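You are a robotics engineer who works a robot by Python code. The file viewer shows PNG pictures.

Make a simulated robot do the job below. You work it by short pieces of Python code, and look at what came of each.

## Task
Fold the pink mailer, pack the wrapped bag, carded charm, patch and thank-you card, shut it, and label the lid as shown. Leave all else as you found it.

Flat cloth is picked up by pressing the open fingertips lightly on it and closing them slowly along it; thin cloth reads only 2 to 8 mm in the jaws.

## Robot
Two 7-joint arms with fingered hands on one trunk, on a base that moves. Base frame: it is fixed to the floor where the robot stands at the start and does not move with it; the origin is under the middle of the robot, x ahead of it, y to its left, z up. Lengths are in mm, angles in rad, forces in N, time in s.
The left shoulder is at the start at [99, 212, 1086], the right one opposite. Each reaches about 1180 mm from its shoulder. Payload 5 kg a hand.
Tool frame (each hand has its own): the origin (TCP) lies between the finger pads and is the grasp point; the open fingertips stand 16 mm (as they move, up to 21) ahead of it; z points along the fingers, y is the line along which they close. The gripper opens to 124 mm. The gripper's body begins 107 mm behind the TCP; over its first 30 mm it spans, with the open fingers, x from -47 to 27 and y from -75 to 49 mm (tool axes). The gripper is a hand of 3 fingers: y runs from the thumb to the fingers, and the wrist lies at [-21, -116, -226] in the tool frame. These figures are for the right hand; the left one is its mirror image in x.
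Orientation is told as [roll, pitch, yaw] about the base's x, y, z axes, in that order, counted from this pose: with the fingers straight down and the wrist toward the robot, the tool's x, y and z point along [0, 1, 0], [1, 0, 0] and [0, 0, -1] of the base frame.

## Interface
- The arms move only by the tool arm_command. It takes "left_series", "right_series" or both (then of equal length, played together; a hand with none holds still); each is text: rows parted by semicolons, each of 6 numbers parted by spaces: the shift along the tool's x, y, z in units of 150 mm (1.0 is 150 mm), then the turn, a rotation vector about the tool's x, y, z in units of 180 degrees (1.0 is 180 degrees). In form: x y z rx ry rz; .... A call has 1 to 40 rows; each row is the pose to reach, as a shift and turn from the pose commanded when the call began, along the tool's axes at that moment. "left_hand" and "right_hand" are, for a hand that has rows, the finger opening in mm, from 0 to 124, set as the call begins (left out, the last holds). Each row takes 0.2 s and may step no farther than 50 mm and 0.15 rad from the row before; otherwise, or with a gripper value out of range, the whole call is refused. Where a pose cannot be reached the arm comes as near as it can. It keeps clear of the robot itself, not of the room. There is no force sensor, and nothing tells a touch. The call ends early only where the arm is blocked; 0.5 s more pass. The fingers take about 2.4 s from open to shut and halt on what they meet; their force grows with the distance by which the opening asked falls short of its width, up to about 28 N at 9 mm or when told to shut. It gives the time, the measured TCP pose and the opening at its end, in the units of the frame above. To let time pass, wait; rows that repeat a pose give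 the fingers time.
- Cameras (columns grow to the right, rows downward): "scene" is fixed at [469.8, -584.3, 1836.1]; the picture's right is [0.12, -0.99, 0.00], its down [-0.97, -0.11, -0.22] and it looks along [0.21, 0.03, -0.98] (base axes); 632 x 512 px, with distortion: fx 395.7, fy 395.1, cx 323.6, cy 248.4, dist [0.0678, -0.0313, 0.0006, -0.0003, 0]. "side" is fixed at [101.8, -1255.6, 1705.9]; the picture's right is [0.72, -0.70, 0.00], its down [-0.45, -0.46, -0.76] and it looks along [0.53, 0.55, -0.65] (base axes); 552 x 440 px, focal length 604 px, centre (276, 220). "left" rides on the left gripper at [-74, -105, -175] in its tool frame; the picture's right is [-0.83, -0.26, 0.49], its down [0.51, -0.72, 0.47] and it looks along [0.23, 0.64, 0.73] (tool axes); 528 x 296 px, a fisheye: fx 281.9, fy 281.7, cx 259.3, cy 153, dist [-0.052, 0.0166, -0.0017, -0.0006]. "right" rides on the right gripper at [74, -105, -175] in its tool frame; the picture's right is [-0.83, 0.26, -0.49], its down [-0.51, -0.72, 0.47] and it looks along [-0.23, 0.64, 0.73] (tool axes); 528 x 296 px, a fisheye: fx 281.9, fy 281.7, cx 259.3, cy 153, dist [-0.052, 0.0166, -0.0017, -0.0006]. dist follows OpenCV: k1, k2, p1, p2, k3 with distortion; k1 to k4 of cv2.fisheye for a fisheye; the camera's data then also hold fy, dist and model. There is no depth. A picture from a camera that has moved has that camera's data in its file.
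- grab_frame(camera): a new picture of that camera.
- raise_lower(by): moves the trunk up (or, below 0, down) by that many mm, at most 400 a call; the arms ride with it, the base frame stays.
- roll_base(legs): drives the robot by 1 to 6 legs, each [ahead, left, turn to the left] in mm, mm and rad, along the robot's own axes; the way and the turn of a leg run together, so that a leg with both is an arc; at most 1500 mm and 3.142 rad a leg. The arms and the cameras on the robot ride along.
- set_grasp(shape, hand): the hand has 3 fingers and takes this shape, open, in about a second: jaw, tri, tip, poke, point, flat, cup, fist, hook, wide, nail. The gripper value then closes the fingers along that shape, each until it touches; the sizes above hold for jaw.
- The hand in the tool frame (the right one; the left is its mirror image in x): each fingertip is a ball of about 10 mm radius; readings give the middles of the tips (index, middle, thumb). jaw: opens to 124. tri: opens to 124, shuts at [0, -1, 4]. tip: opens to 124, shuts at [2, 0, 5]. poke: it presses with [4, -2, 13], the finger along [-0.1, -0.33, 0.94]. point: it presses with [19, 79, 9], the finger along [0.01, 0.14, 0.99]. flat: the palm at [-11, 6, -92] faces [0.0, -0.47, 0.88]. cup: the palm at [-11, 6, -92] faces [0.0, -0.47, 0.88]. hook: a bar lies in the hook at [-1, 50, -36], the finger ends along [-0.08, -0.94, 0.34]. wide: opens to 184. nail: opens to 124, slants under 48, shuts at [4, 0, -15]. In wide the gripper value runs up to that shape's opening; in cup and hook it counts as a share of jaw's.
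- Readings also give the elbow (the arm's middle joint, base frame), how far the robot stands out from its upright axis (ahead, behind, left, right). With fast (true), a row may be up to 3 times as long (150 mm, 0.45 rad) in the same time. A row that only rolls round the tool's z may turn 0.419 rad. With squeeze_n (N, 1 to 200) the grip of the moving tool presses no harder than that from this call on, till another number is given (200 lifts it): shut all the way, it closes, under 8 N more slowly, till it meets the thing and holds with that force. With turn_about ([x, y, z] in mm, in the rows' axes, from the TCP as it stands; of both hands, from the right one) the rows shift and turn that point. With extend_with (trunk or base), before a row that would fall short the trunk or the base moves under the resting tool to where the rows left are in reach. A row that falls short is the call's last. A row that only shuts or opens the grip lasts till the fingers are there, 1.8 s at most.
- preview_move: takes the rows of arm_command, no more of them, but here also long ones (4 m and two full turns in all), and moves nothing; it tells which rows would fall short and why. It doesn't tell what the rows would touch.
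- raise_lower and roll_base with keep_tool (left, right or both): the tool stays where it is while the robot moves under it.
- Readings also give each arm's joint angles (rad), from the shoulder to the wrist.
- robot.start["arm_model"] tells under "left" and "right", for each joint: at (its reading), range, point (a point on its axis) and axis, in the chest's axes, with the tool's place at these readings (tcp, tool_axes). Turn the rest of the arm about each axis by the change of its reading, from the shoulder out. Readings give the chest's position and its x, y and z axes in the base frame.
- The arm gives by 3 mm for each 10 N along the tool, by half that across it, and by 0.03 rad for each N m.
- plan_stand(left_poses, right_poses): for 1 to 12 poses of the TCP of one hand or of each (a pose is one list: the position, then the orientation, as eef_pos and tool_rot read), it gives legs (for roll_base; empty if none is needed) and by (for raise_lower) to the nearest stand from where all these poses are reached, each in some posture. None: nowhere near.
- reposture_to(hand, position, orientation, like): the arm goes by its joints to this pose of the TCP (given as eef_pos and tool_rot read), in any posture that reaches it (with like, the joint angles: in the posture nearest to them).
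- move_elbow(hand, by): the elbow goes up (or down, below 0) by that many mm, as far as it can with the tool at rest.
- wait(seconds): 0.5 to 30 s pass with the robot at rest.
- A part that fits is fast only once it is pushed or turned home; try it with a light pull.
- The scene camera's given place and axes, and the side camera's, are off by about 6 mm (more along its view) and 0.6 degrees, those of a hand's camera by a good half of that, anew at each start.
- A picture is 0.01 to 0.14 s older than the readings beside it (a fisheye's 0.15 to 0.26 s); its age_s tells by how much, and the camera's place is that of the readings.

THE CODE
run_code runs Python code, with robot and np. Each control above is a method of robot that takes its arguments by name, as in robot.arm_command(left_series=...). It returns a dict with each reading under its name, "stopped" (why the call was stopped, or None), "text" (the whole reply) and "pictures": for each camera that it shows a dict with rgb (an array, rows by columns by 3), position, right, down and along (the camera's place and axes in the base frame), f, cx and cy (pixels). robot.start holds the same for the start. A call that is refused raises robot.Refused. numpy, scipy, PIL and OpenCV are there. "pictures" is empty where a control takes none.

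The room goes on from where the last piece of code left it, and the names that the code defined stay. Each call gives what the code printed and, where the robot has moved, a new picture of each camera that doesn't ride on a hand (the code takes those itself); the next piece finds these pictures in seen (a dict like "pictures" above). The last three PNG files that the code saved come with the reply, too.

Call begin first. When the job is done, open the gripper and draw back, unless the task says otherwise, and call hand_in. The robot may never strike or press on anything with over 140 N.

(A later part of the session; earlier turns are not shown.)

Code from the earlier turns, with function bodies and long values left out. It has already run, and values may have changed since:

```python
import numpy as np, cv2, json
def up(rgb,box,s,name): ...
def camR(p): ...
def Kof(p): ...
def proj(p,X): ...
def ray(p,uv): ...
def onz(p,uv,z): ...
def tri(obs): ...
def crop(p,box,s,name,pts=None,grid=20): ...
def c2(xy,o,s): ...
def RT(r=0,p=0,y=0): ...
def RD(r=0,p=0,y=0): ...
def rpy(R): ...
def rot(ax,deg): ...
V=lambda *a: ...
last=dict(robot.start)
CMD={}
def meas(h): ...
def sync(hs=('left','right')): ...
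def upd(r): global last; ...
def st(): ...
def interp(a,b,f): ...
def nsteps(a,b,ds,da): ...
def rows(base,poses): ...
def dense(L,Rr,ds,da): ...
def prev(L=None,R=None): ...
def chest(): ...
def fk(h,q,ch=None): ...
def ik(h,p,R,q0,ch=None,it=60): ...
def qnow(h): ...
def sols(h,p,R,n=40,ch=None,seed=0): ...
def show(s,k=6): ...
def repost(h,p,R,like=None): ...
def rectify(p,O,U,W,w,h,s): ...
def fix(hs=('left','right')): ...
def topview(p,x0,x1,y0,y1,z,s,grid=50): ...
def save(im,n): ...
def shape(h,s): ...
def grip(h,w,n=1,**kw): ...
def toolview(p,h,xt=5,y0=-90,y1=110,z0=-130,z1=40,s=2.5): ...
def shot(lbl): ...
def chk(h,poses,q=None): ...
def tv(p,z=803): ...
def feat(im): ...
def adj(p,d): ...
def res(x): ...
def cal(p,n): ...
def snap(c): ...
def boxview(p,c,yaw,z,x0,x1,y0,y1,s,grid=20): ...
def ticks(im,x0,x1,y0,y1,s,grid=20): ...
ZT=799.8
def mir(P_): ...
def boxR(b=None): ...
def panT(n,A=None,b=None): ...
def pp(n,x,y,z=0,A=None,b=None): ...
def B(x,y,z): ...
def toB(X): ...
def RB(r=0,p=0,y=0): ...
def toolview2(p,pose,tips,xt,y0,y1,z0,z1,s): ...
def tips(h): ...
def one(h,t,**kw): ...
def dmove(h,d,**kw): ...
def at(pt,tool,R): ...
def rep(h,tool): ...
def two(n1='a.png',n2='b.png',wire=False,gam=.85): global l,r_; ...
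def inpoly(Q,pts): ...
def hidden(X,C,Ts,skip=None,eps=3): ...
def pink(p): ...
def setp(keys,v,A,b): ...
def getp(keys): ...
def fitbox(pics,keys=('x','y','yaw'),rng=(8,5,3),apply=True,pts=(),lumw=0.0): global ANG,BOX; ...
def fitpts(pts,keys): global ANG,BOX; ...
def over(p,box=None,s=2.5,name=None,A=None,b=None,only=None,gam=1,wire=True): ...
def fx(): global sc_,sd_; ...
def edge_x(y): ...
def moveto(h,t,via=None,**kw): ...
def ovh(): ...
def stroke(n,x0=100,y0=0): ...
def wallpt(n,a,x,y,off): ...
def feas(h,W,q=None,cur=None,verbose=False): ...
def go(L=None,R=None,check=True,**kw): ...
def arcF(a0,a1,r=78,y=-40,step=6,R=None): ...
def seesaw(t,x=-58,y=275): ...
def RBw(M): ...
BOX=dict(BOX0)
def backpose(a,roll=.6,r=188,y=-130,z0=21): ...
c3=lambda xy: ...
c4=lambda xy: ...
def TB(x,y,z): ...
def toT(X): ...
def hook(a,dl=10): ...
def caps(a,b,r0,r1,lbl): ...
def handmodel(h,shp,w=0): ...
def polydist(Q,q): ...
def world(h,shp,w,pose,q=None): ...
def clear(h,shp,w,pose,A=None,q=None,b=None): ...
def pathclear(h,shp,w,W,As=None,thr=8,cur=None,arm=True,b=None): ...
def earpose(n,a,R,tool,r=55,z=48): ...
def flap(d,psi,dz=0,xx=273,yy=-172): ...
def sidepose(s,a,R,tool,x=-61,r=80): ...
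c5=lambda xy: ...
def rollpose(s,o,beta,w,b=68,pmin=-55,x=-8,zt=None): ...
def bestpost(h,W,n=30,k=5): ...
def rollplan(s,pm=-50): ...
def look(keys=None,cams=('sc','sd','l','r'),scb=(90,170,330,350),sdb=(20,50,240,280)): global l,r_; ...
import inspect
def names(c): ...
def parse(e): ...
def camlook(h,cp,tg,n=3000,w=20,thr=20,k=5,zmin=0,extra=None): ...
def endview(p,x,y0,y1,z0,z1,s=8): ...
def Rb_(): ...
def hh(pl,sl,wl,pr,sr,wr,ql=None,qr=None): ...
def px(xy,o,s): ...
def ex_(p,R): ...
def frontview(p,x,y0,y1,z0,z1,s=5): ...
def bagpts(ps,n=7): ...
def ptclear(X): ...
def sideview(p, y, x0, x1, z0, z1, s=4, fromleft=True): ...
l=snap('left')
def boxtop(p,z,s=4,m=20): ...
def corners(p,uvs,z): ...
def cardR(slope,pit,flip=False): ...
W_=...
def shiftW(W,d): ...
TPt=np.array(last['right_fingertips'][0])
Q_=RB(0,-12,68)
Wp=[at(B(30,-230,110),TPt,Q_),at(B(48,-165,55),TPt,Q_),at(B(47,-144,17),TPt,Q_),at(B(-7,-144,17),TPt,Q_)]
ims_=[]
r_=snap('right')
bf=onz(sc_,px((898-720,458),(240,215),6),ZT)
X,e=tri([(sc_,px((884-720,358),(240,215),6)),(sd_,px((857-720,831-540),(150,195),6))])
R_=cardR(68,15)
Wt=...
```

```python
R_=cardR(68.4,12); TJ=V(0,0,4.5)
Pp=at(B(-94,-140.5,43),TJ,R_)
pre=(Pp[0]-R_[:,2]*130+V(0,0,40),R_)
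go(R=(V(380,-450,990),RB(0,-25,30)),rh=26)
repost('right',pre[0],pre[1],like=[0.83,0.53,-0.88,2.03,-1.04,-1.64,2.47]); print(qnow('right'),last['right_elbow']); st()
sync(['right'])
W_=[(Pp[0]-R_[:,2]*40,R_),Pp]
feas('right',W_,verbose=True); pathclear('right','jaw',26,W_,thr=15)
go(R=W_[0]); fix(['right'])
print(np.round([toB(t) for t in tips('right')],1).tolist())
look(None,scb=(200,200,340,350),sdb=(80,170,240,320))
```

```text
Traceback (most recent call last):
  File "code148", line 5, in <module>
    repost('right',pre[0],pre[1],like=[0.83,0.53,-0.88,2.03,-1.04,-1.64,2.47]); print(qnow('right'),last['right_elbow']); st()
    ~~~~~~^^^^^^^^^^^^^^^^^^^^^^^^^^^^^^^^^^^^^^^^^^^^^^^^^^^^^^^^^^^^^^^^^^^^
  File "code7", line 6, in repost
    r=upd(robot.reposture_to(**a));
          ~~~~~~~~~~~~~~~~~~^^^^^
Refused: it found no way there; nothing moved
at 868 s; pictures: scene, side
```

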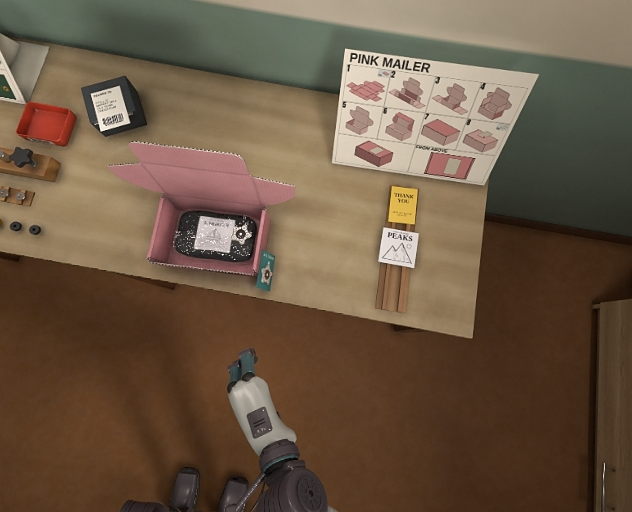

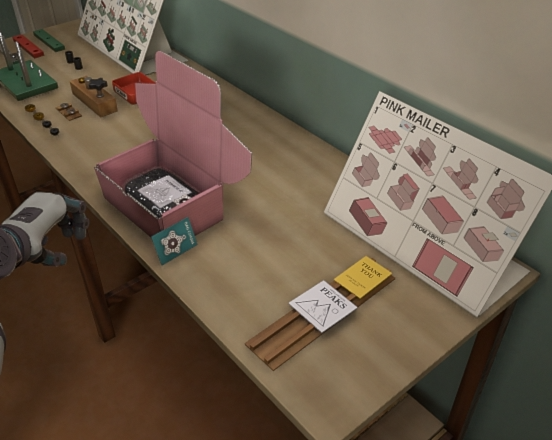

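```python
sync(['right']); print(qnow('right'),pre[0])
mid=interp((V(480,-420,1000),RB(0,-60,0)),(V(480,-420,960),R_),.5)
W_=[(V(470,-420,1000),RB(0,-55,0)),mid,(Pp[0]-R_[:,2]*90+V(0,0,50),R_),(Pp[0]-R_[:,2]*40,R_),Pp]
for i in range(1,6): feas('right',W_[:i],verbose=True)
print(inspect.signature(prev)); print(prev('right',W_) if True else '')
```

```text
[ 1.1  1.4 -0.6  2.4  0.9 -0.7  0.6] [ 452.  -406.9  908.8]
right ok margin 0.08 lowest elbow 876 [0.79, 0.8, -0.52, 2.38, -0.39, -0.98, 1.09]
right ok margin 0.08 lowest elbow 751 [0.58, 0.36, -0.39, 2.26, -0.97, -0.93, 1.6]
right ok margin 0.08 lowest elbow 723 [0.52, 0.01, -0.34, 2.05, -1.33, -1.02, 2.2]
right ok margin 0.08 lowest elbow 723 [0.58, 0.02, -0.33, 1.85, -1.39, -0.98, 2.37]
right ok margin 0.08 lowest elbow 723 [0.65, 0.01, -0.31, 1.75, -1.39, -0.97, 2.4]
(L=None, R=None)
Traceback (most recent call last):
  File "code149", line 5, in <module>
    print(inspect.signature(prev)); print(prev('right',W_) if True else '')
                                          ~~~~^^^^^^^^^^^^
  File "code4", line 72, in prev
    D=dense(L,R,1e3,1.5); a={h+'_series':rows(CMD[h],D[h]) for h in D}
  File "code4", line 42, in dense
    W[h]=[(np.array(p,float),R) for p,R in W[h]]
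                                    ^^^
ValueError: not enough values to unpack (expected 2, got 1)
at 868 s; pictures: none, as the robot has not moved
```

```python
x_=prev(R=W_); print(x_ if not isinstance(x_,dict) else x_['text'])
pathclear('right','jaw',26,W_,thr=15)
go(R=W_[:3]); st(); print(qnow('right'),last['right_elbow']); sync(['right'])
go(R=W_[3]); fix(['right'])
print(np.round([toB(t) for t in tips('right')],1).tolist())
look(None,scb=(200,200,340,350),sdb=(80,170,240,320))
```

```text
every row is in reach
right fingertips at the last pose, as now bent (base frame): [[587.0, -440.0, 859.0], [582.0, -449.0, 838.0], [585.0, -396.0, 834.0]]
every row is in reach
right fingertips at the last pose, as now bent (base frame): [[587.0, -440.0, 859.0], [582.0, -449.0, 838.0], [585.0, -396.0, 834.0]]
right clear: thumbtip/F 4@4, thumbtip/eFR 4@4, thumbtip/oR 6@4, thumbtip/iR 11@4
left [ 457.3  225.5 1060.2] [  0.2 -10.  -85.5] w 107.8 jaw err [-0.8  2.4  0. ] 0.0
right [ 490.  -412.1  910.8] [ 78.2 -21.3 -91. ] w 26.0 jaw err [-1.1 -1.8 -0.3] 0.4
t 872.1 stopped None
[ 0.6  0.2 -0.5  2.1 -1.2 -1.2  2.3] [-91.6, -495.9, 734.9]
[[-131.4, -153.8, 67.3], [-136.7, -162.6, 46.1], [-134.1, -114.0, 43.0]]
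at 874 s; pictures: scene, side, a.png, b.png, c.png
```

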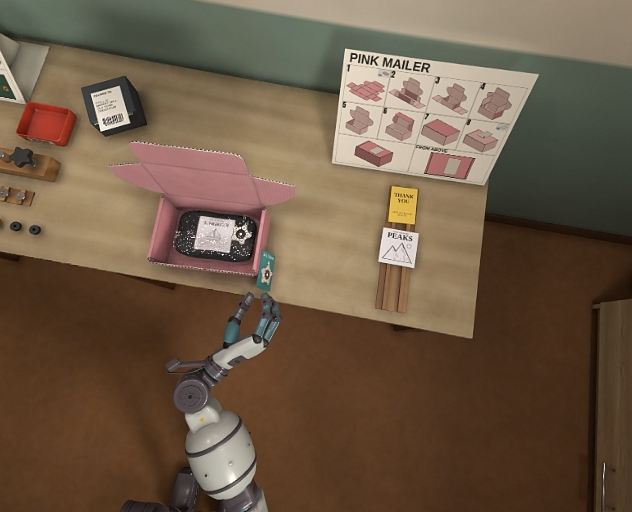

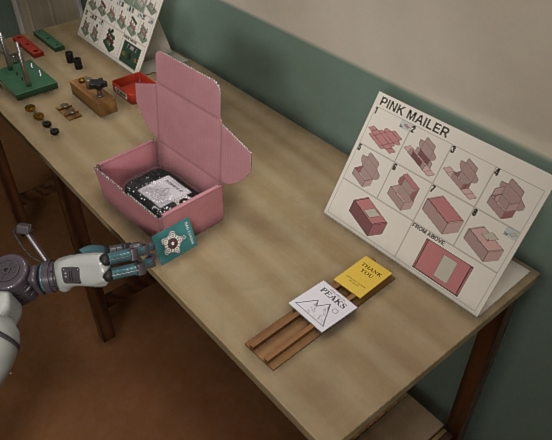

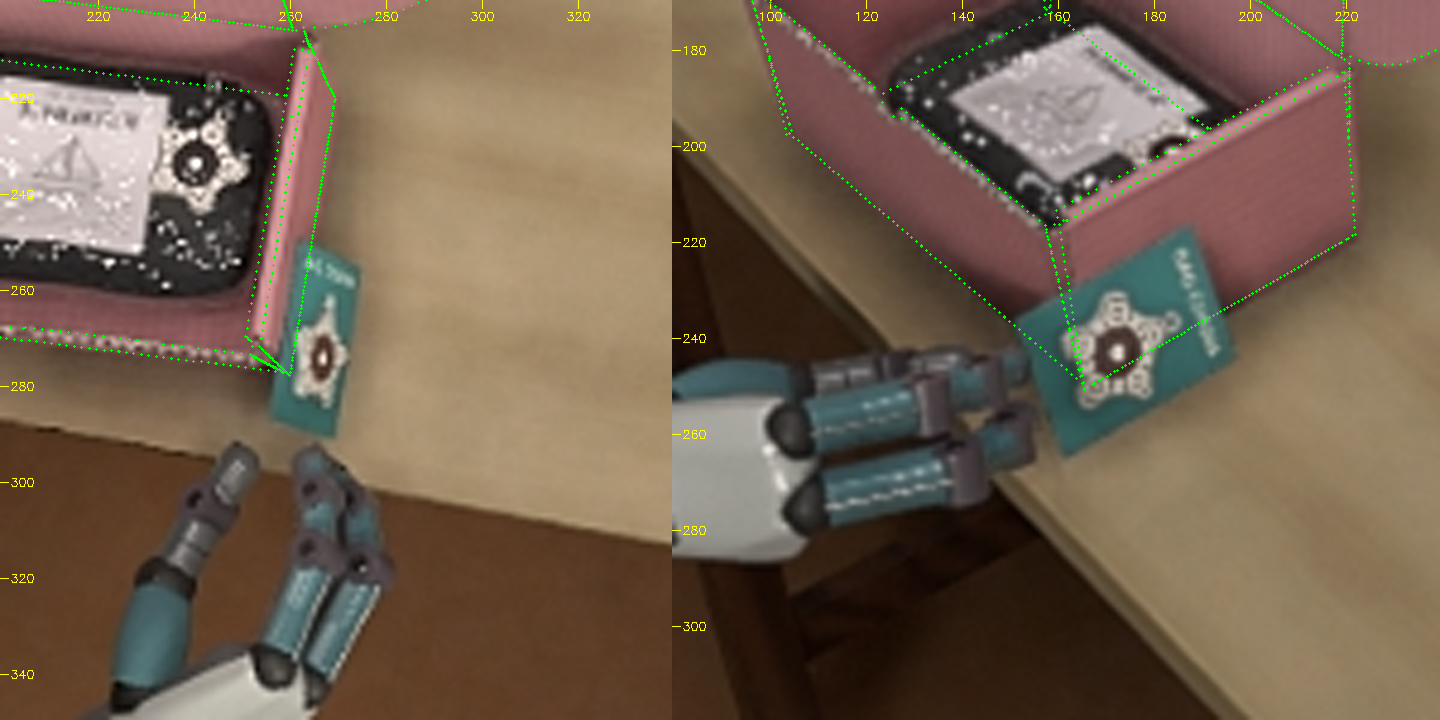

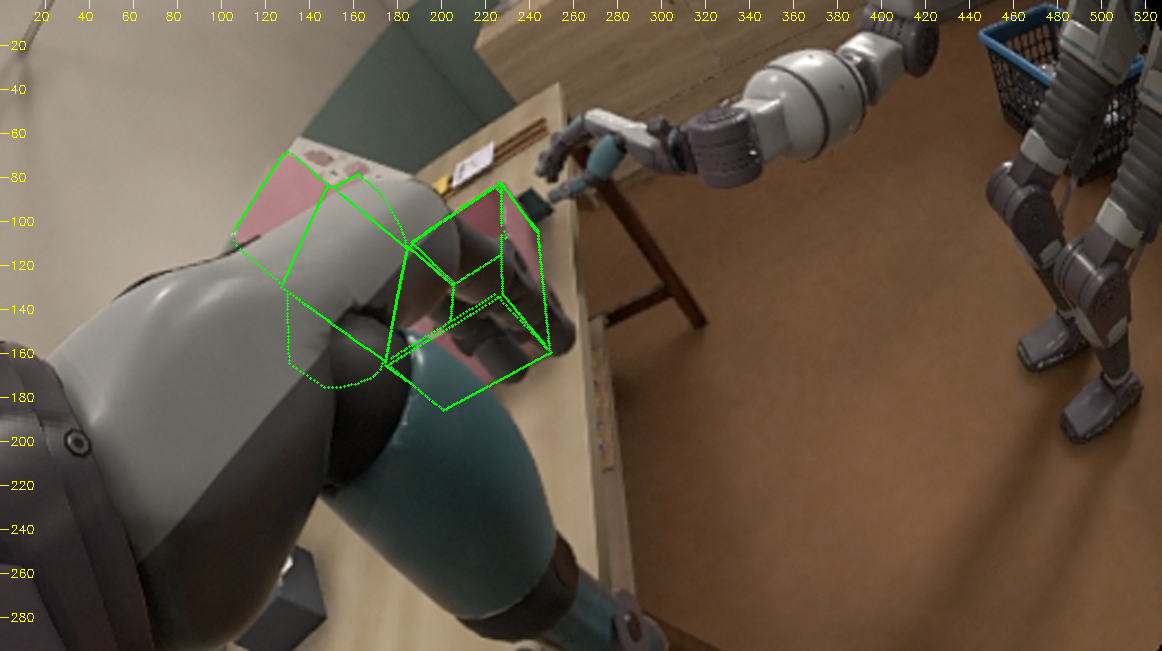

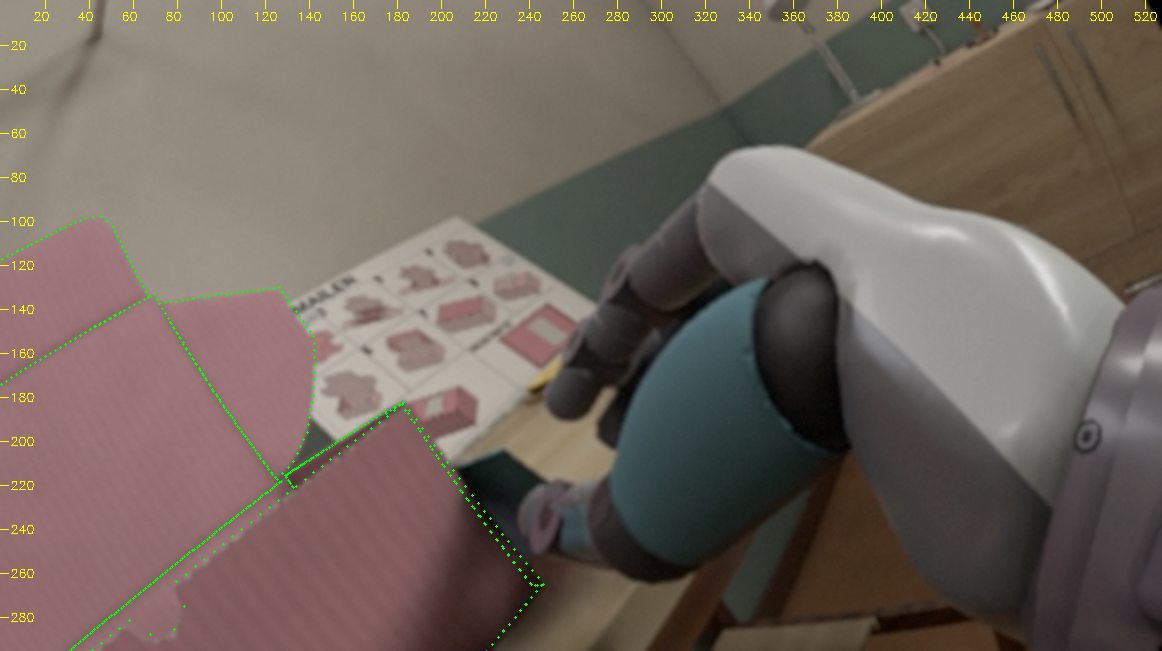

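```python
go(R=Pp,ds=8)
print(np.round([toB(t) for t in tips('right')],1).tolist())
fx(); a=np.vstack([crop(sc_,(235,245,295,320),6,None),crop(sd_,(140,205,200,275),6,None)])
grip('right',0,n=4,squeeze_n=10)
print(last['right_width'],last['right_fingertips'])
fx(); b=np.vstack([crop(sc_,(235,245,295,320),6,None),crop(sd_,(140,205,200,275),6,None)])
go(R=(Pp[0]+V(0,-12,12),R_),ds=5); upd(robot.wait(seconds=2))
print(last['right_width'],last['right_fingertips'])
fx(); c=np.vstack([crop(sc_,(235,245,295,320),6,None),crop(sd_,(140,205,200,275),6,None)])
save(np.hstack([a,b,c]),'a.png'); r_=snap('right'); over(r_,None,2.2,'b.png',gam=.7,wire=False)
```

```text
[[-90.5, -156.4, 59.5], [-95.7, -165.2, 38.3], [-93.1, -116.6, 35.2]]
2.5 [[7.9, 8.8, 5.2], [-15.0, 8.6, 4.6], [0.1, -11.7, 2.9]]
2.1 [[7.9, 8.8, 5.2], [-15.0, 8.6, 4.6], [0.1, -11.7, 2.9]]
at 881 s; pictures: scene, side, a.png, b.png
```

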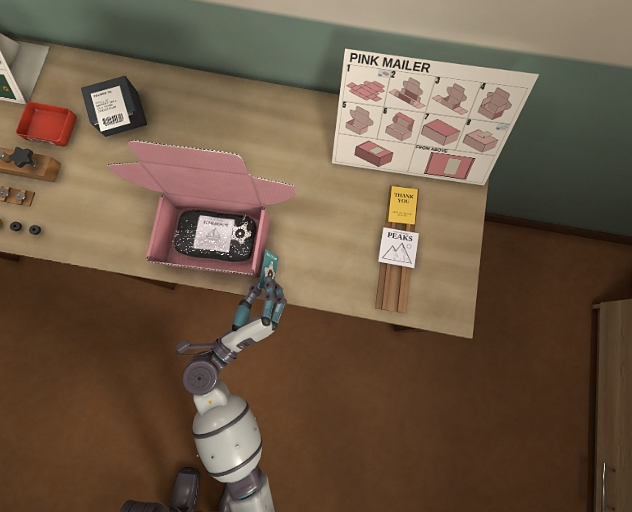

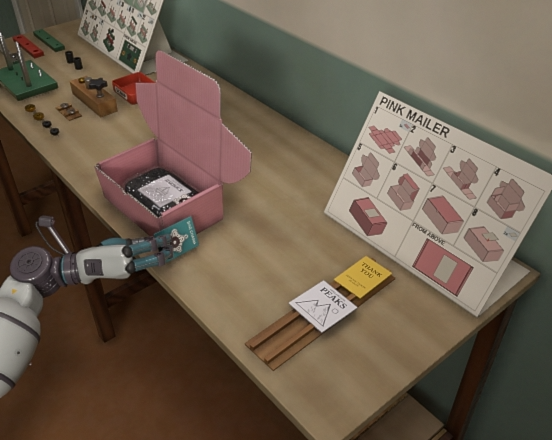

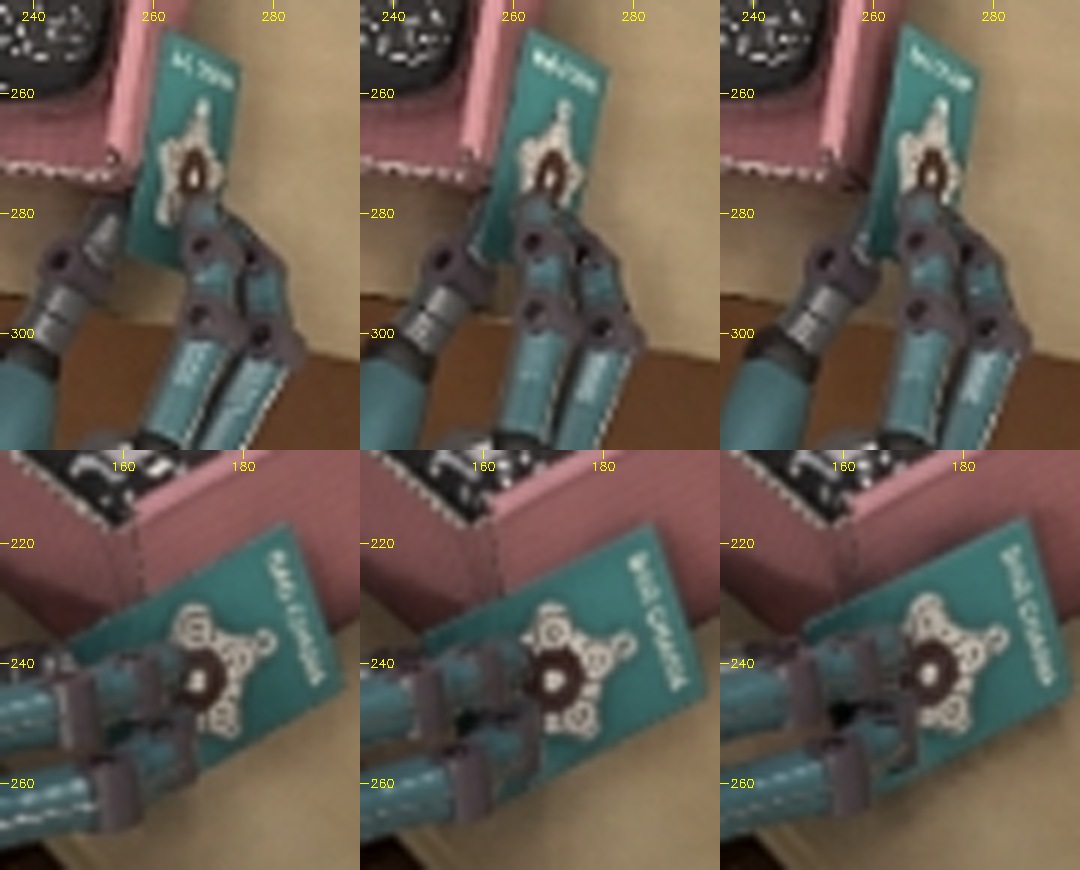

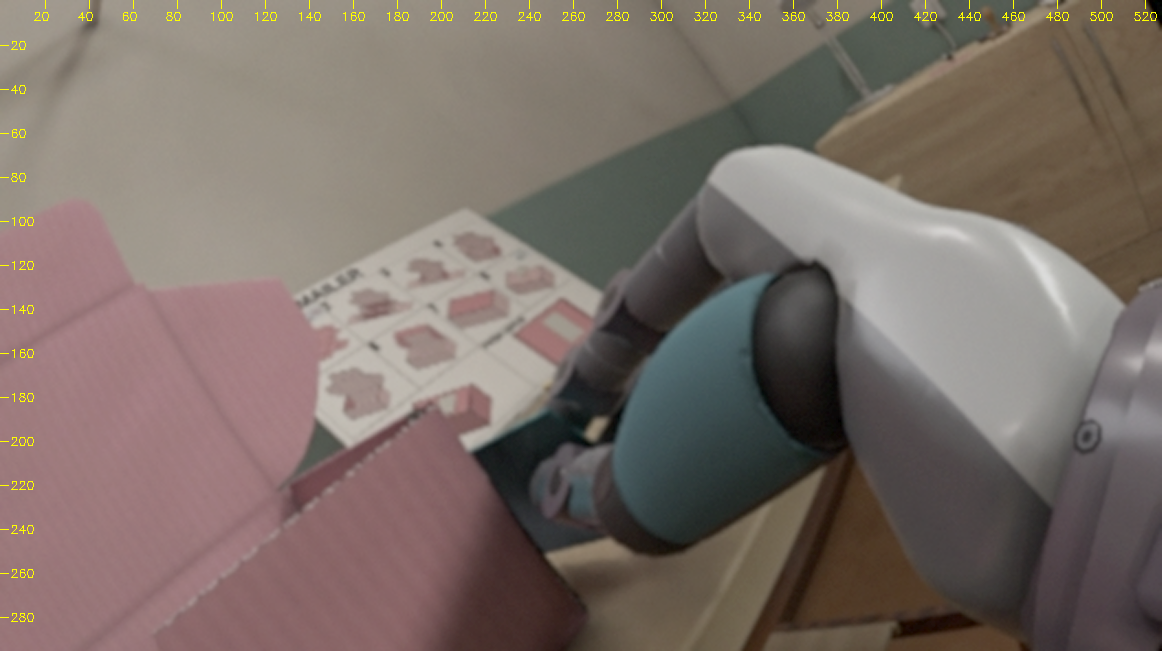

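```python
fx(); fitbox([sc_,sd_],('x','y','yaw'))
# card corners in the tool frame
Cw=np.array([B(0,0,0)]*4)
pm,Rm=Pp
old=dict(BOX); 
u_=Rb_()@V(0,np.cos(np.radians(68.4)),np.sin(np.radians(68.4)))
ex_t=V(np.sin(np.radians(12)),0,np.cos(np.radians(12))); eu_t=V(np.cos(np.radians(12)),0,-np.sin(np.radians(12)))
CT=np.array([TJ+ex_t*a+eu_t*b for a in(-17,78) for b in(-47,23)])
QPl=RB(0,-45,-16)
far=(CT[2]+CT[3])/2
Pl=at(B(52,55,54),far,QPl)
print(np.round([toB(Pl[0]+Pl[1]@c) for c in CT]),toB(Pl[0]))
W_=[(B(-85,-200,120),R_),(B(-70,-190,190),RB(0,-55,0)),(B(-50,-40,200),RB(0,-50,-8)),(Pl[0]+V(0,0,70),QPl),Pl]
feas('right',W_,verbose=True); pathclear('right','jaw',2,W_,thr=20); pathclear('right','jaw',40,W_[-1:],thr=20,cur=Pl,arm=False)
cur=CMD['right']; o_=[]
for t_ in W_:
    for f_ in (.25,.5,.75,1):
        ps=interp(cur,t_,f_); o_.append(ptclear(ps[0]+CT@ps[1].T))
    cur=t_
print([(a,float(b)) for a,b in o_]); print(hh(CMD['left'],'jaw',108,W_[3],'jaw',2))
```

```text
fit {'x': 681.0, 'y': -275.0, 'yaw': -0.8} n 490 med 0.75
[[-21.  20. 115.]
 [-12.  88. 125.]
 [ 48.  21.  49.]
 [ 56.  89.  59.]] [ -5.8  66.9 112.9]
right ok margin 0.48 lowest elbow 752 [1.29, 0.21, -0.97, 1.64, -0.58, -1.34, 1.2]
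right clear: thumb1/F 16@4, thumb2/F 19@4, thumbtip/oR 20@0
right clear: thumb1/F 9@0, thumb2/F 10@0
[('oR', 32.6), ('oR', 44.7), ('oR', 60.3), ('oR', 77.7), ('oR', 67.0), ('oR', 59.5), ('oR', 55.2), ('oR', 54.2), ('rR', 48.2), ('oR', 47.6), ('rR', 41.5), ('rR', 58.2), ('lid', 66.5), ('lid', 55.1), ('lid', 43.7), ('lid', 32.4), ('lid', 30.5), ('B', 28.7), ('B', 27.2), ('B', 25.8)]
(np.float64(212.82681929651037), 'middletip', 'cam')
at 881 s; pictures: none, as the robot has not moved
```

```python
def placeR(sl,ex_t,eu_t,yaw=0):
    s=np.radians(sl); M=np.c_[V(np.cos(s),0,-np.sin(s)),V(0,1,0),V(np.sin(s),0,np.cos(s))]
    return rot('z',BOX['yaw']+yaw)@M@np.c_[ex_t,eu_t,V(0,1,0)].T
QPl=placeR(44,ex_t,eu_t); print(np.degrees(rpy(QPl)),np.linalg.det(QPl))
Pl=at(B(54,55,52),far,QPl)
W_=[(B(-85,-200,120),R_),(B(-70,-190,190),RB(0,-55,0)),(B(-50,-40,200),RB(0,-50,-8)),(Pl[0]+V(0,0,40),QPl)]
feas('right',W_+[Pl],verbose=True); pathclear('right','jaw',2,W_+[Pl],thr=20)
go(R=W_,ds=25,da=.1); fix(['right']); print(last['right_fingertips'])
go(L=[(B(-60,330,250),RB(0,-10,-80)),(B(10,270,200),RB(0,-14,-88))])
look(None,scb=(100,120,320,300),sdb=(70,40,270,260))
print(np.round([toB(meas('right')[0]+meas('right')[1]@c) for c in CT]))
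```

```text
[-12.  -46.   -0.8] 0.9999999999999999
right ok margin 0.48 lowest elbow 752 [1.31, 0.27, -1.01, 1.66, -0.53, -1.24, 1.09]
right clear: thumb1/F 10@4, thumb2/F 13@4, thumbtip/oR 20@0
[[8.2, 8.5, 4.8], [-15.8, 7.7, 5.8], [1.0, -11.3, 2.8]]
[[-18.  19. 159.]
 [-18.  89. 159.]
 [ 51.  19.  93.]
 [ 51.  89.  94.]]
at 892 s; pictures: scene, side, a.png, b.png, c.png
```

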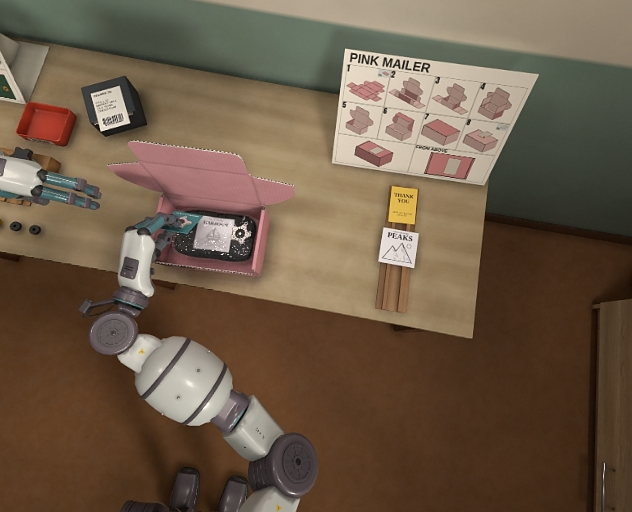

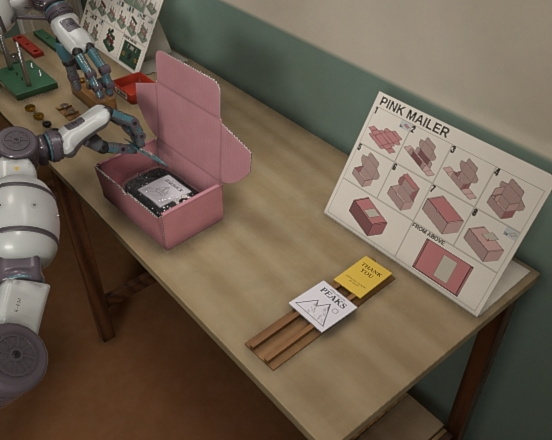

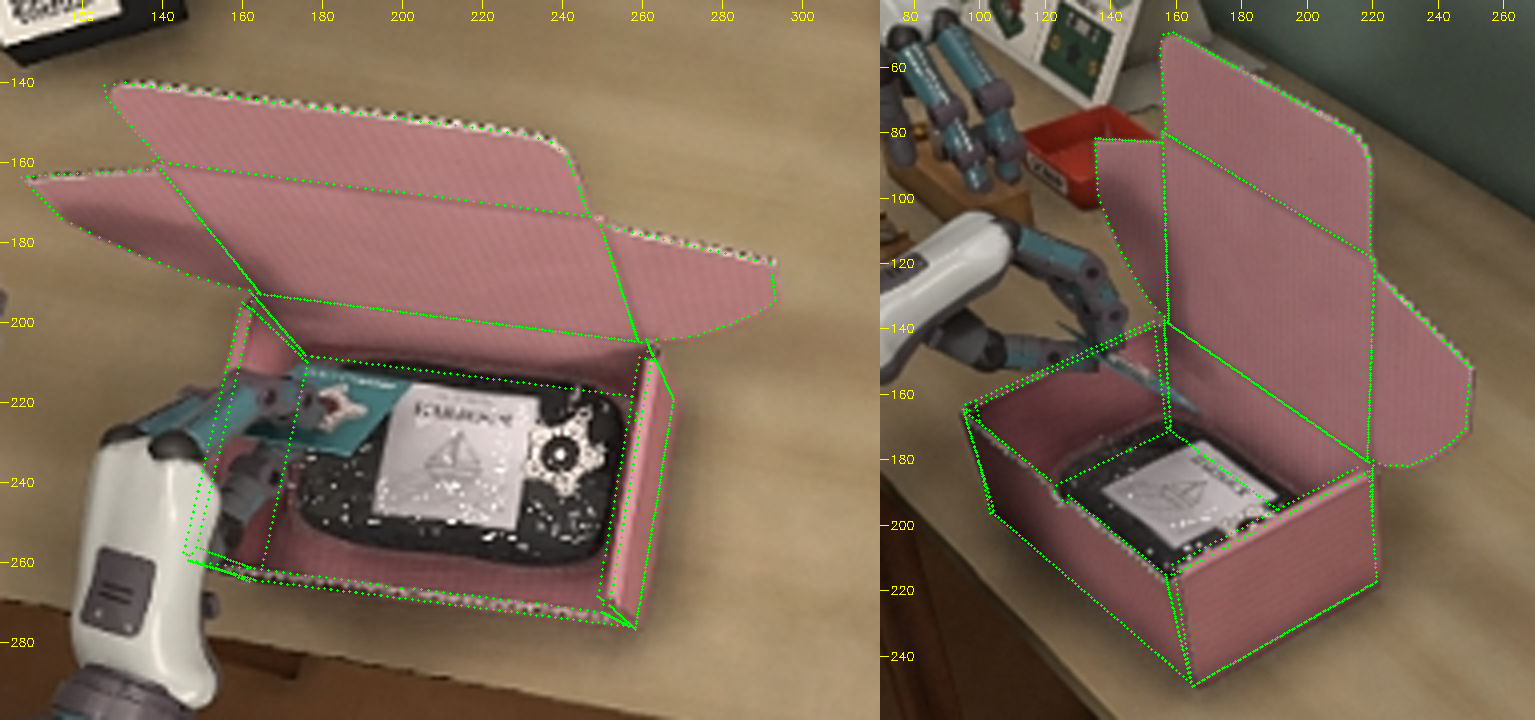

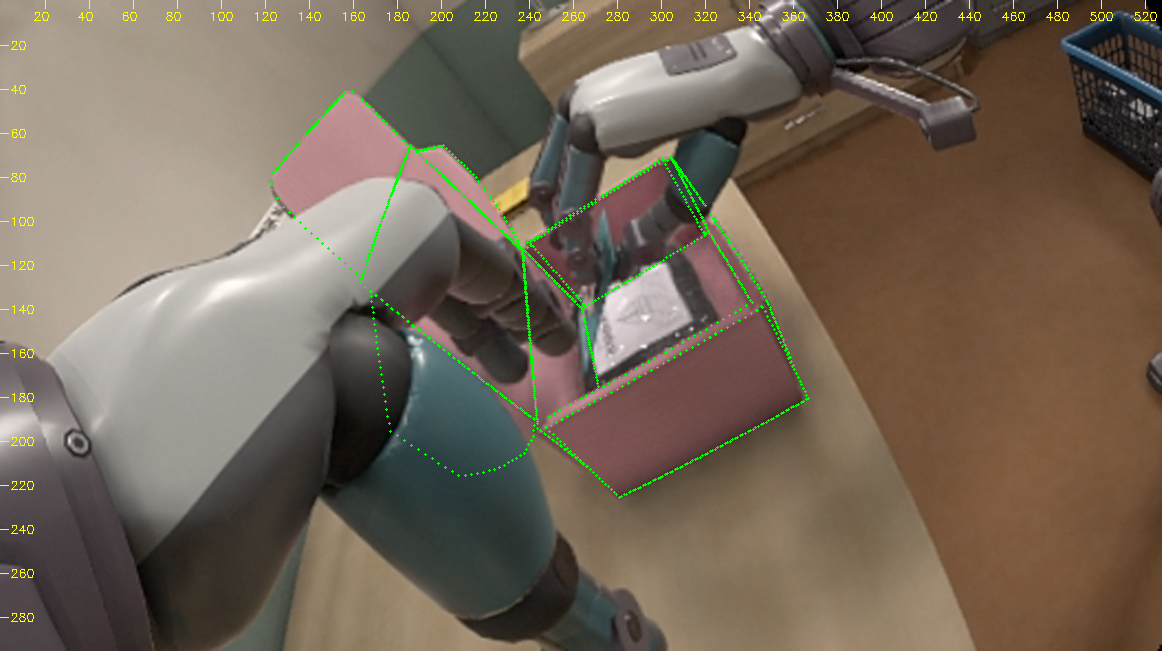

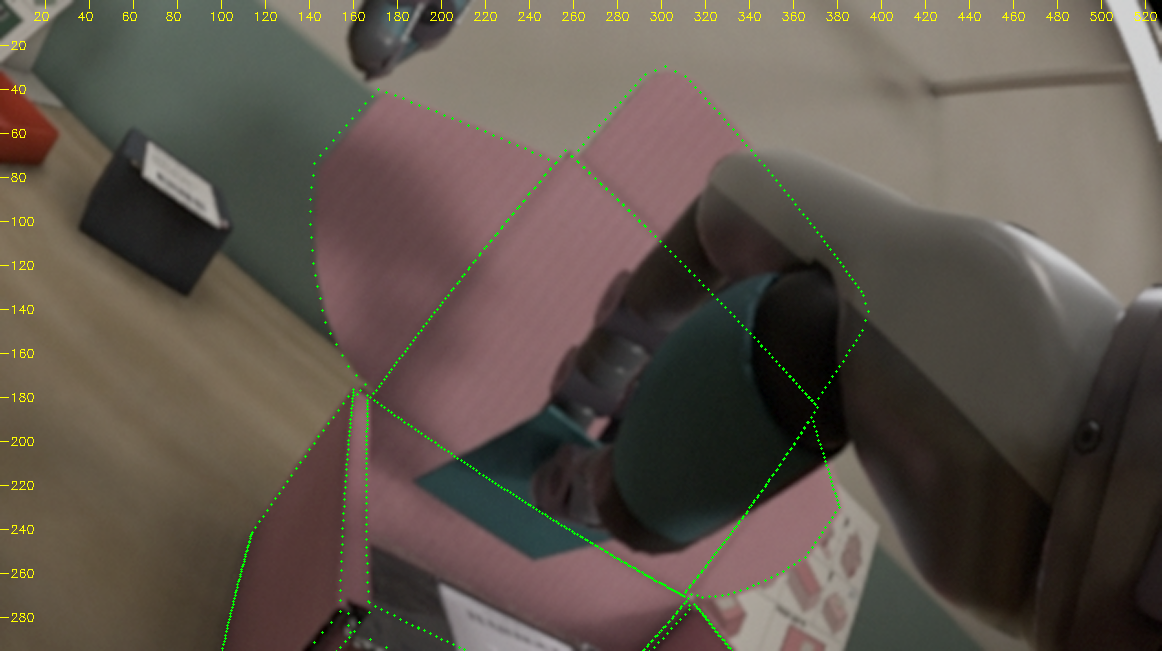

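```python
X1,e=tri([(sc_,px((413,385),(100,120),4)),(sd_,px((320,411),(70,40),720/220)),(r_,px((533,560),(0,0),2.2))]); print(toB(X1),e)
X2,e=tri([(l,px((584,380),(0,0),2.2)),(r_,px((415,481),(0,0),2.2))]); print(toB(X2),e)
X3,e=tri([(sc_,px((350,455),(100,120),4)),(l,px((603,208),(0,0),2.2))]); print(toB(X3),e)
save(sideview(l,55,-130,130,0,240),'a.png')
```

```text
[43.  18.3 88.7] [0.9, 1.3, 0.8]
[52.  86.  86.7] [1.2, 1.2]
[-20.1  20.1 157.6] [0.7, 0.7]
at 892 s; pictures: a.png
```

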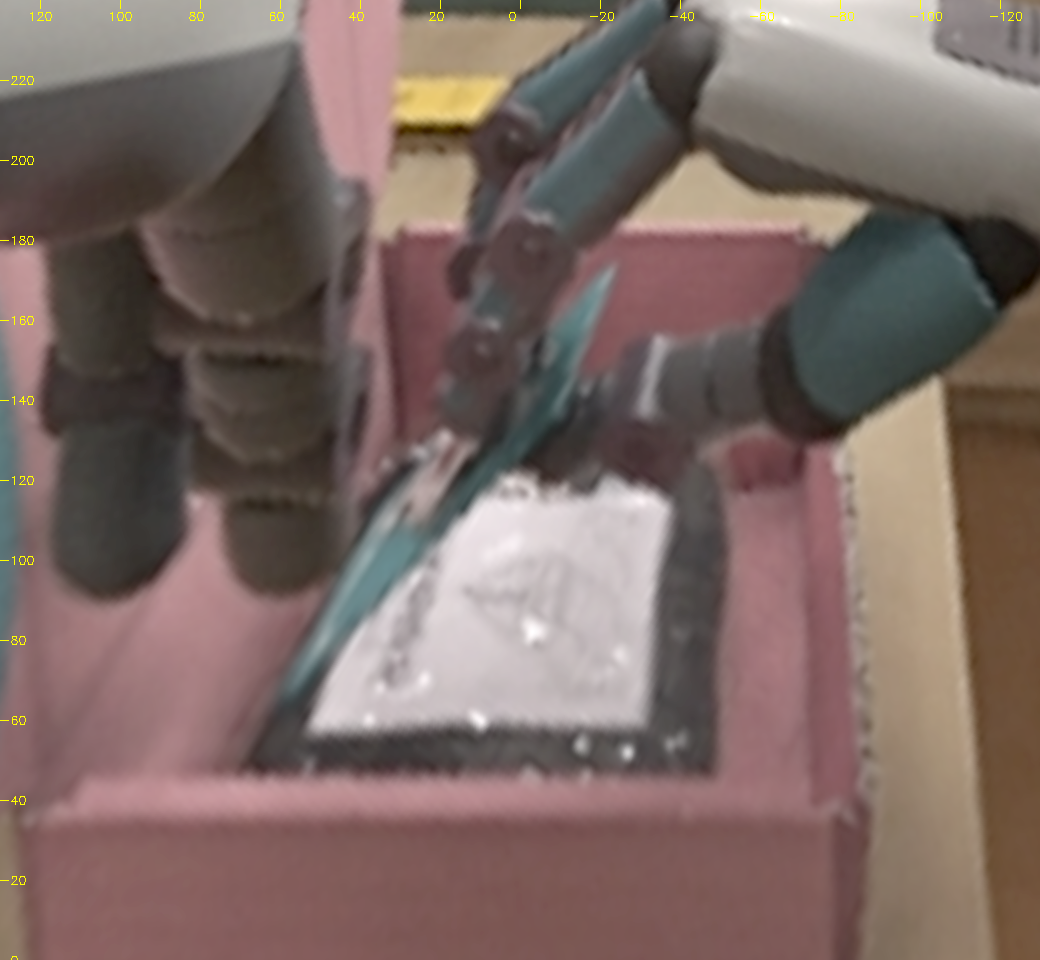

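```python
p_,Rc=CMD['right']
p1=p_+Rb_()@V(8,-7,-39)
go(R=(p1,Rc),ds=7); st()
l=snap('left'); ims_=[sideview(l,50,-110,110,20,200,3)]
go(R=(p1,Rc),rh=30,hold=3)
l=snap('left'); ims_.append(sideview(l,50,-110,110,20,200,3))
go(R=[(p1+Rb_()@V(-12,0,2),Rc),(p1+Rb_()@V(-28,0,10),Rc)],ds=4)
l=snap('left'); ims_.append(sideview(l,50,-110,110,20,200,3))
save(np.hstack(ims_),'a.png')
```

```text
left [ 693.9   -4.5 1000.5] [  0.  -14.2 -88.8] w 107.8 jaw err [-0.6  0.6  0.7] 0.2
right [ 682.9 -215.3  912.1] [-11.3 -46.3  -1.4] w 0.3 jaw err [-1.6 -1.2  2.1] 0.6
t 893.6 stopped None
at 898 s; pictures: scene, side, a.png
```

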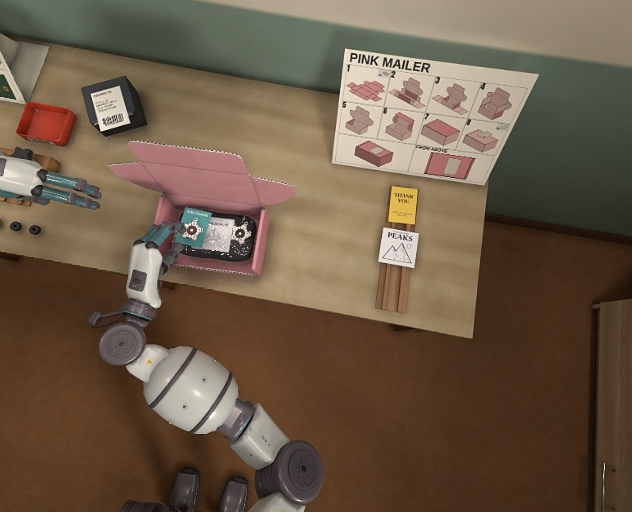

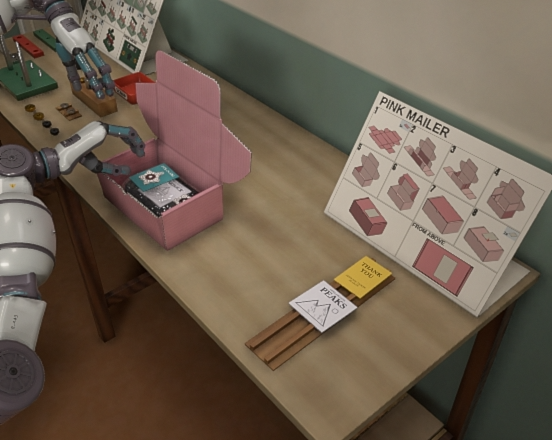

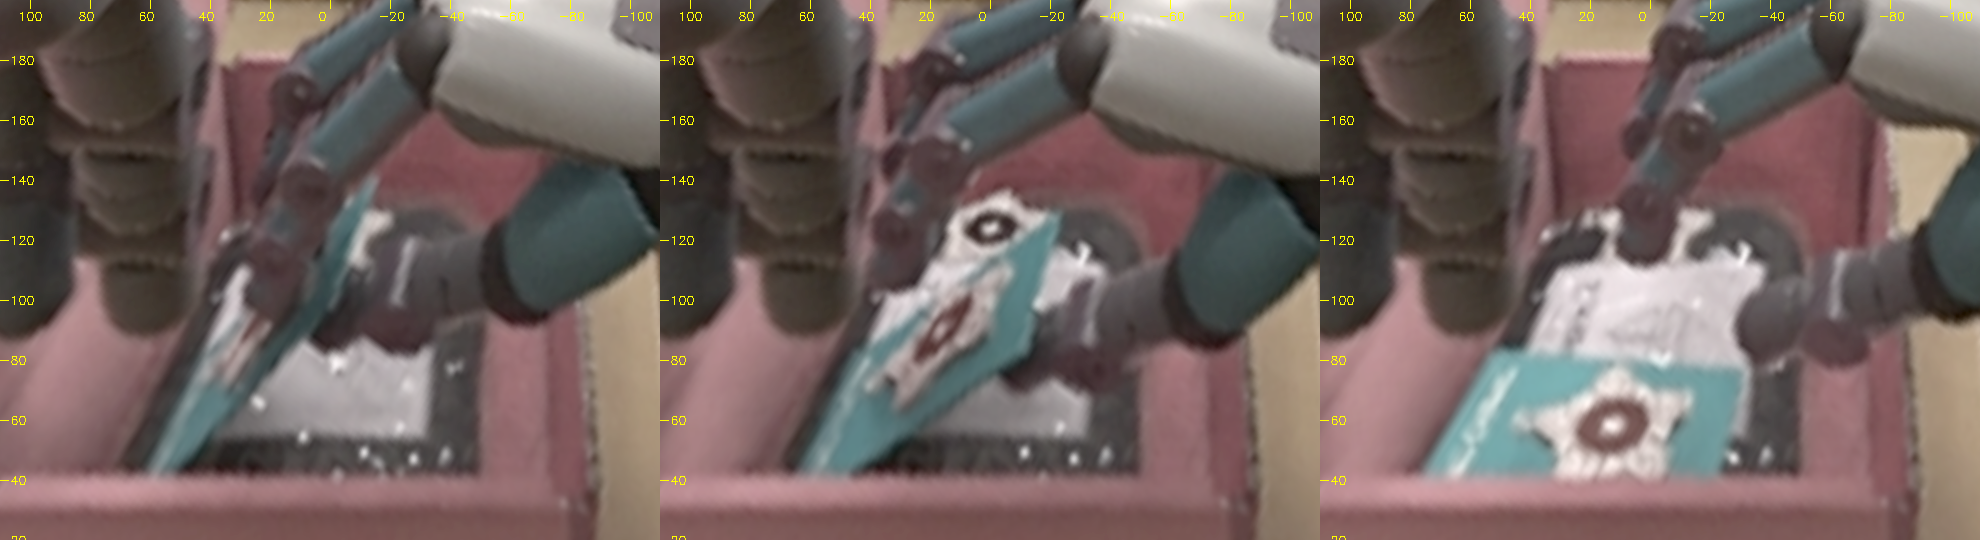

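```python
p_,Rc=CMD['right']
go(R=[(p_+V(-25,0,50),Rc),(V(480,-380,1020),RB(0,-30,10)),(V(400,-520,1040),RB(0,-10,50))])
go(L=[(B(-80,330,260),RB(0,-10,-75)),(V(380,200,1090),RD(0,-10,-45))])
upd(robot.roll_base(legs=[[230,-190,0]])); sync(); st()
fx(); fitbox([sc_,sd_],('x','y','yaw'))
a=topview(sc_,540,910,-830,-670,ZT+17,3,grid=20); b=topview(sd_,540,910,-830,-670,ZT+17,3,grid=20)
save(np.hstack([a,b]),'b.png'); save(boxtop(sc_,50,4),'a.png')
```

```text
left [ 601.    -7.9 1088.1] [ -0.1 -10.  -45.3] w 107.8 jaw err [0. 0. 0.] 0.0
right [ 616.4 -727.7 1037.7] [  0.2 -10.4  48.9] w 29.0 jaw err [0. 0. 0.] 0.0
t 907.1 stopped None
fit {'x': 680.6, 'y': -276.5, 'yaw': -1.0} n 495 med 0.83
at 907 s; pictures: scene, side, b.png, a.png
```

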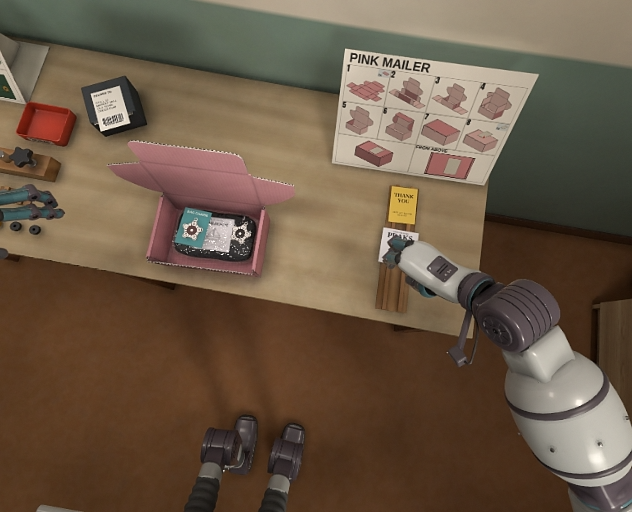

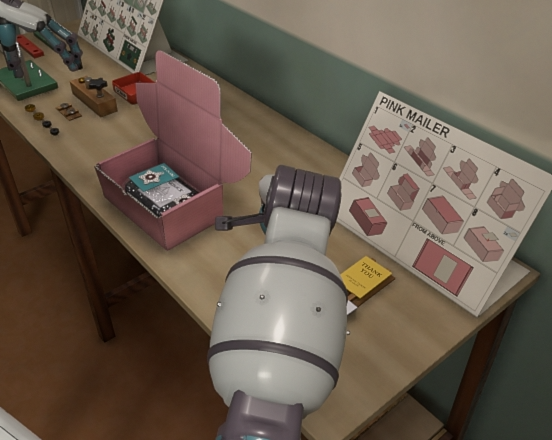

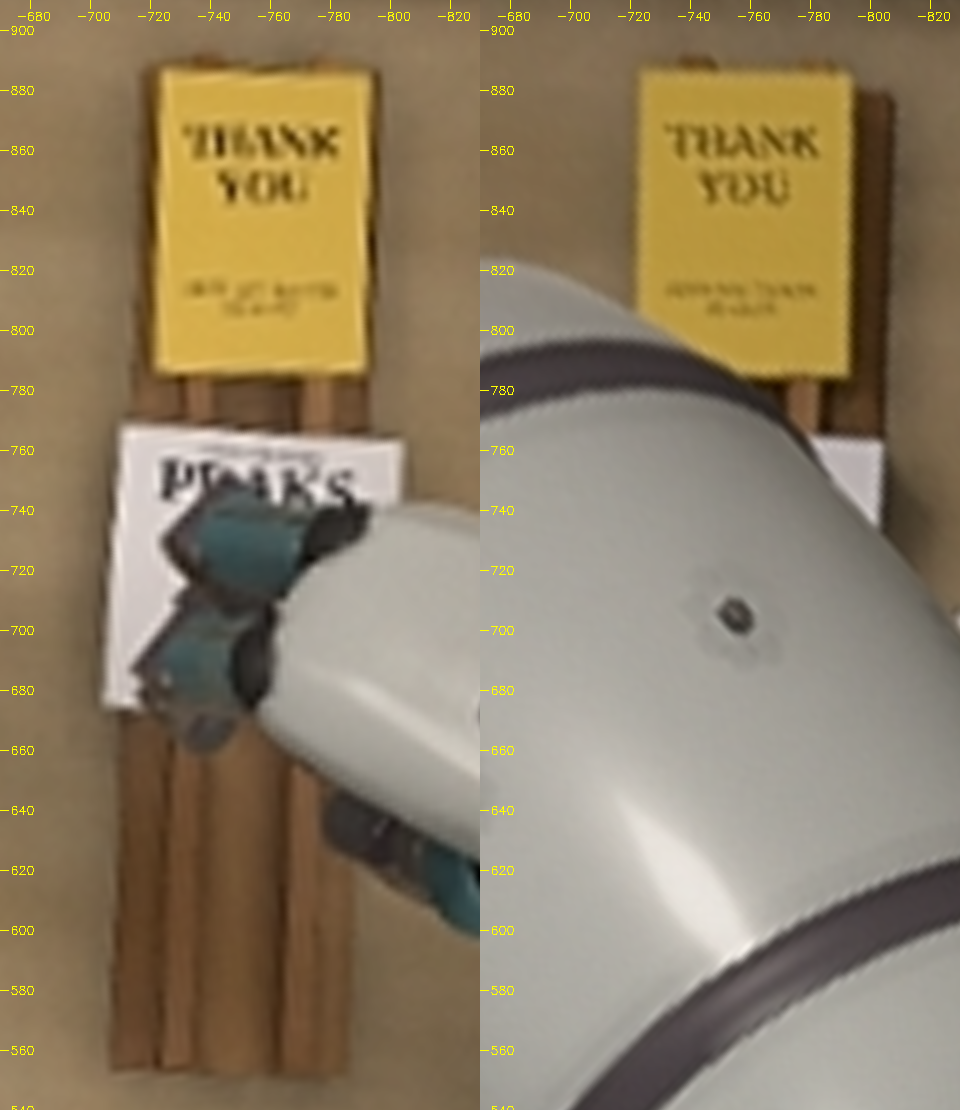

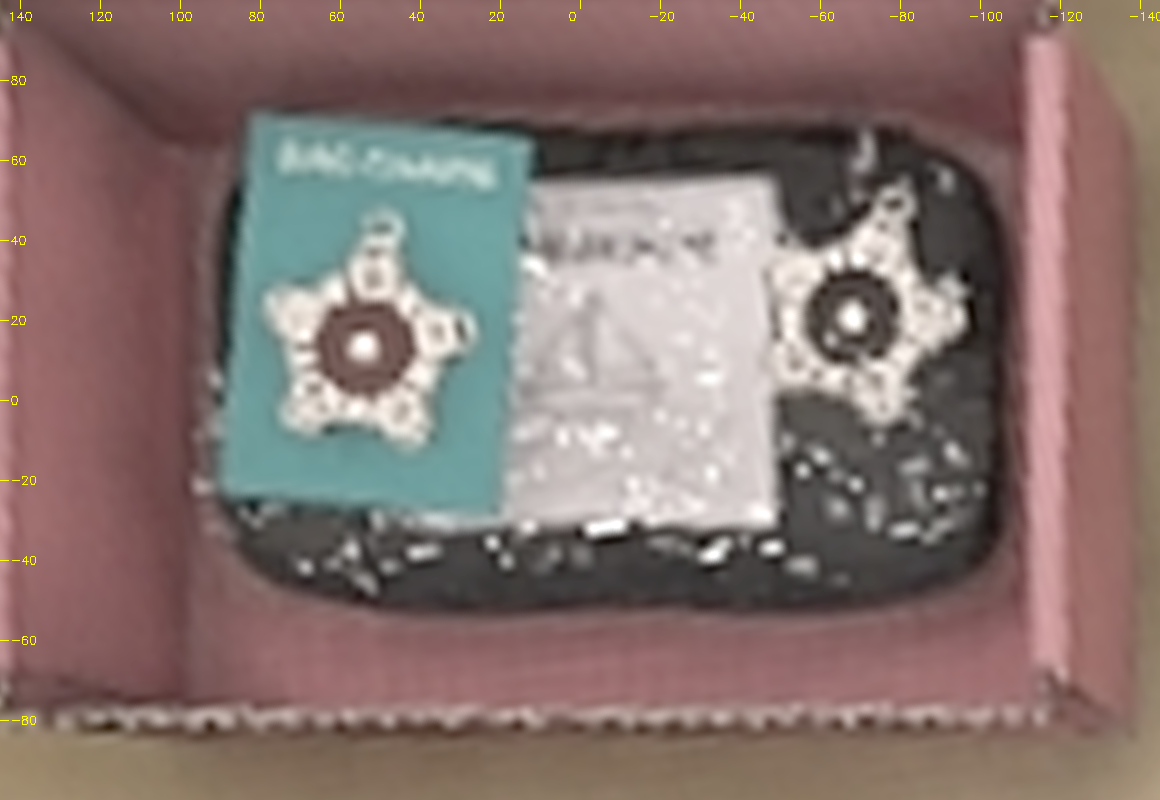

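```python
QC=RD(0,0,86.5); PC=(V(714.7,-754,ZT+16.8),QC)
W_=[(PC[0]+V(-20,0,120),QC),(PC[0]+V(0,0,35),QC)]
print(feas('right',W_+[PC],verbose=True))
go(R=W_,rh=108); fix(['right']); go(R=PC,ds=8)
print(np.round(tips('right')-V(0,0,ZT),1).tolist())
r_=snap('right'); ims_=[over(r_,(170,100,330,296),3,None,gam=.7,wire=False)]
grip('right',86,n=6,squeeze_n=3)
print(last['right_width'],last['right_fingertips'],np.round(tips('right')-V(0,0,ZT),1).tolist())
r_=snap('right'); ims_.append(over(r_,(170,100,330,296),3,None,gam=.7,wire=False))
go(R=(PC[0]+V(0,0,7),QC),ds=4); print(last['right_width'],last['right_fingertips'])
r_=snap('right'); ims_.append(over(r_,(170,100,330,296),3,None,gam=.7,wire=False))
upd(robot.wait(seconds=6)); print(last['right_width'],last['right_fingertips'])
r_=snap('right'); ims_.append(over(r_,(170,100,330,296),3,None,gam=.7,wire=False))
save(np.hstack(ims_),'a.png')
```

```text
right ok margin 0.46 lowest elbow 1004 [1.37, 0.88, -0.79, 1.47, 1.71, -1.44, -1.18]
True
[[708.1, -691.4, 13.7], [732.4, -692.0, 13.4], [710.8, -820.0, 15.3]]
87.6 [[8.9, 54.4, 4.9], [-15.6, 54.2, 5.2], [0.0, -55.6, 3.2]] [[707.7, -700.0, 14.2], [732.1, -701.6, 13.9], [710.0, -810.3, 15.9]]
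87.6 [[8.9, 54.4, 4.9], [-15.6, 54.2, 5.2], [0.0, -55.6, 3.2]]
87.6 [[8.9, 54.4, 4.9], [-15.6, 54.2, 5.2], [0.0, -55.6, 3.2]]
at 921 s; pictures: scene, side, a.png
```

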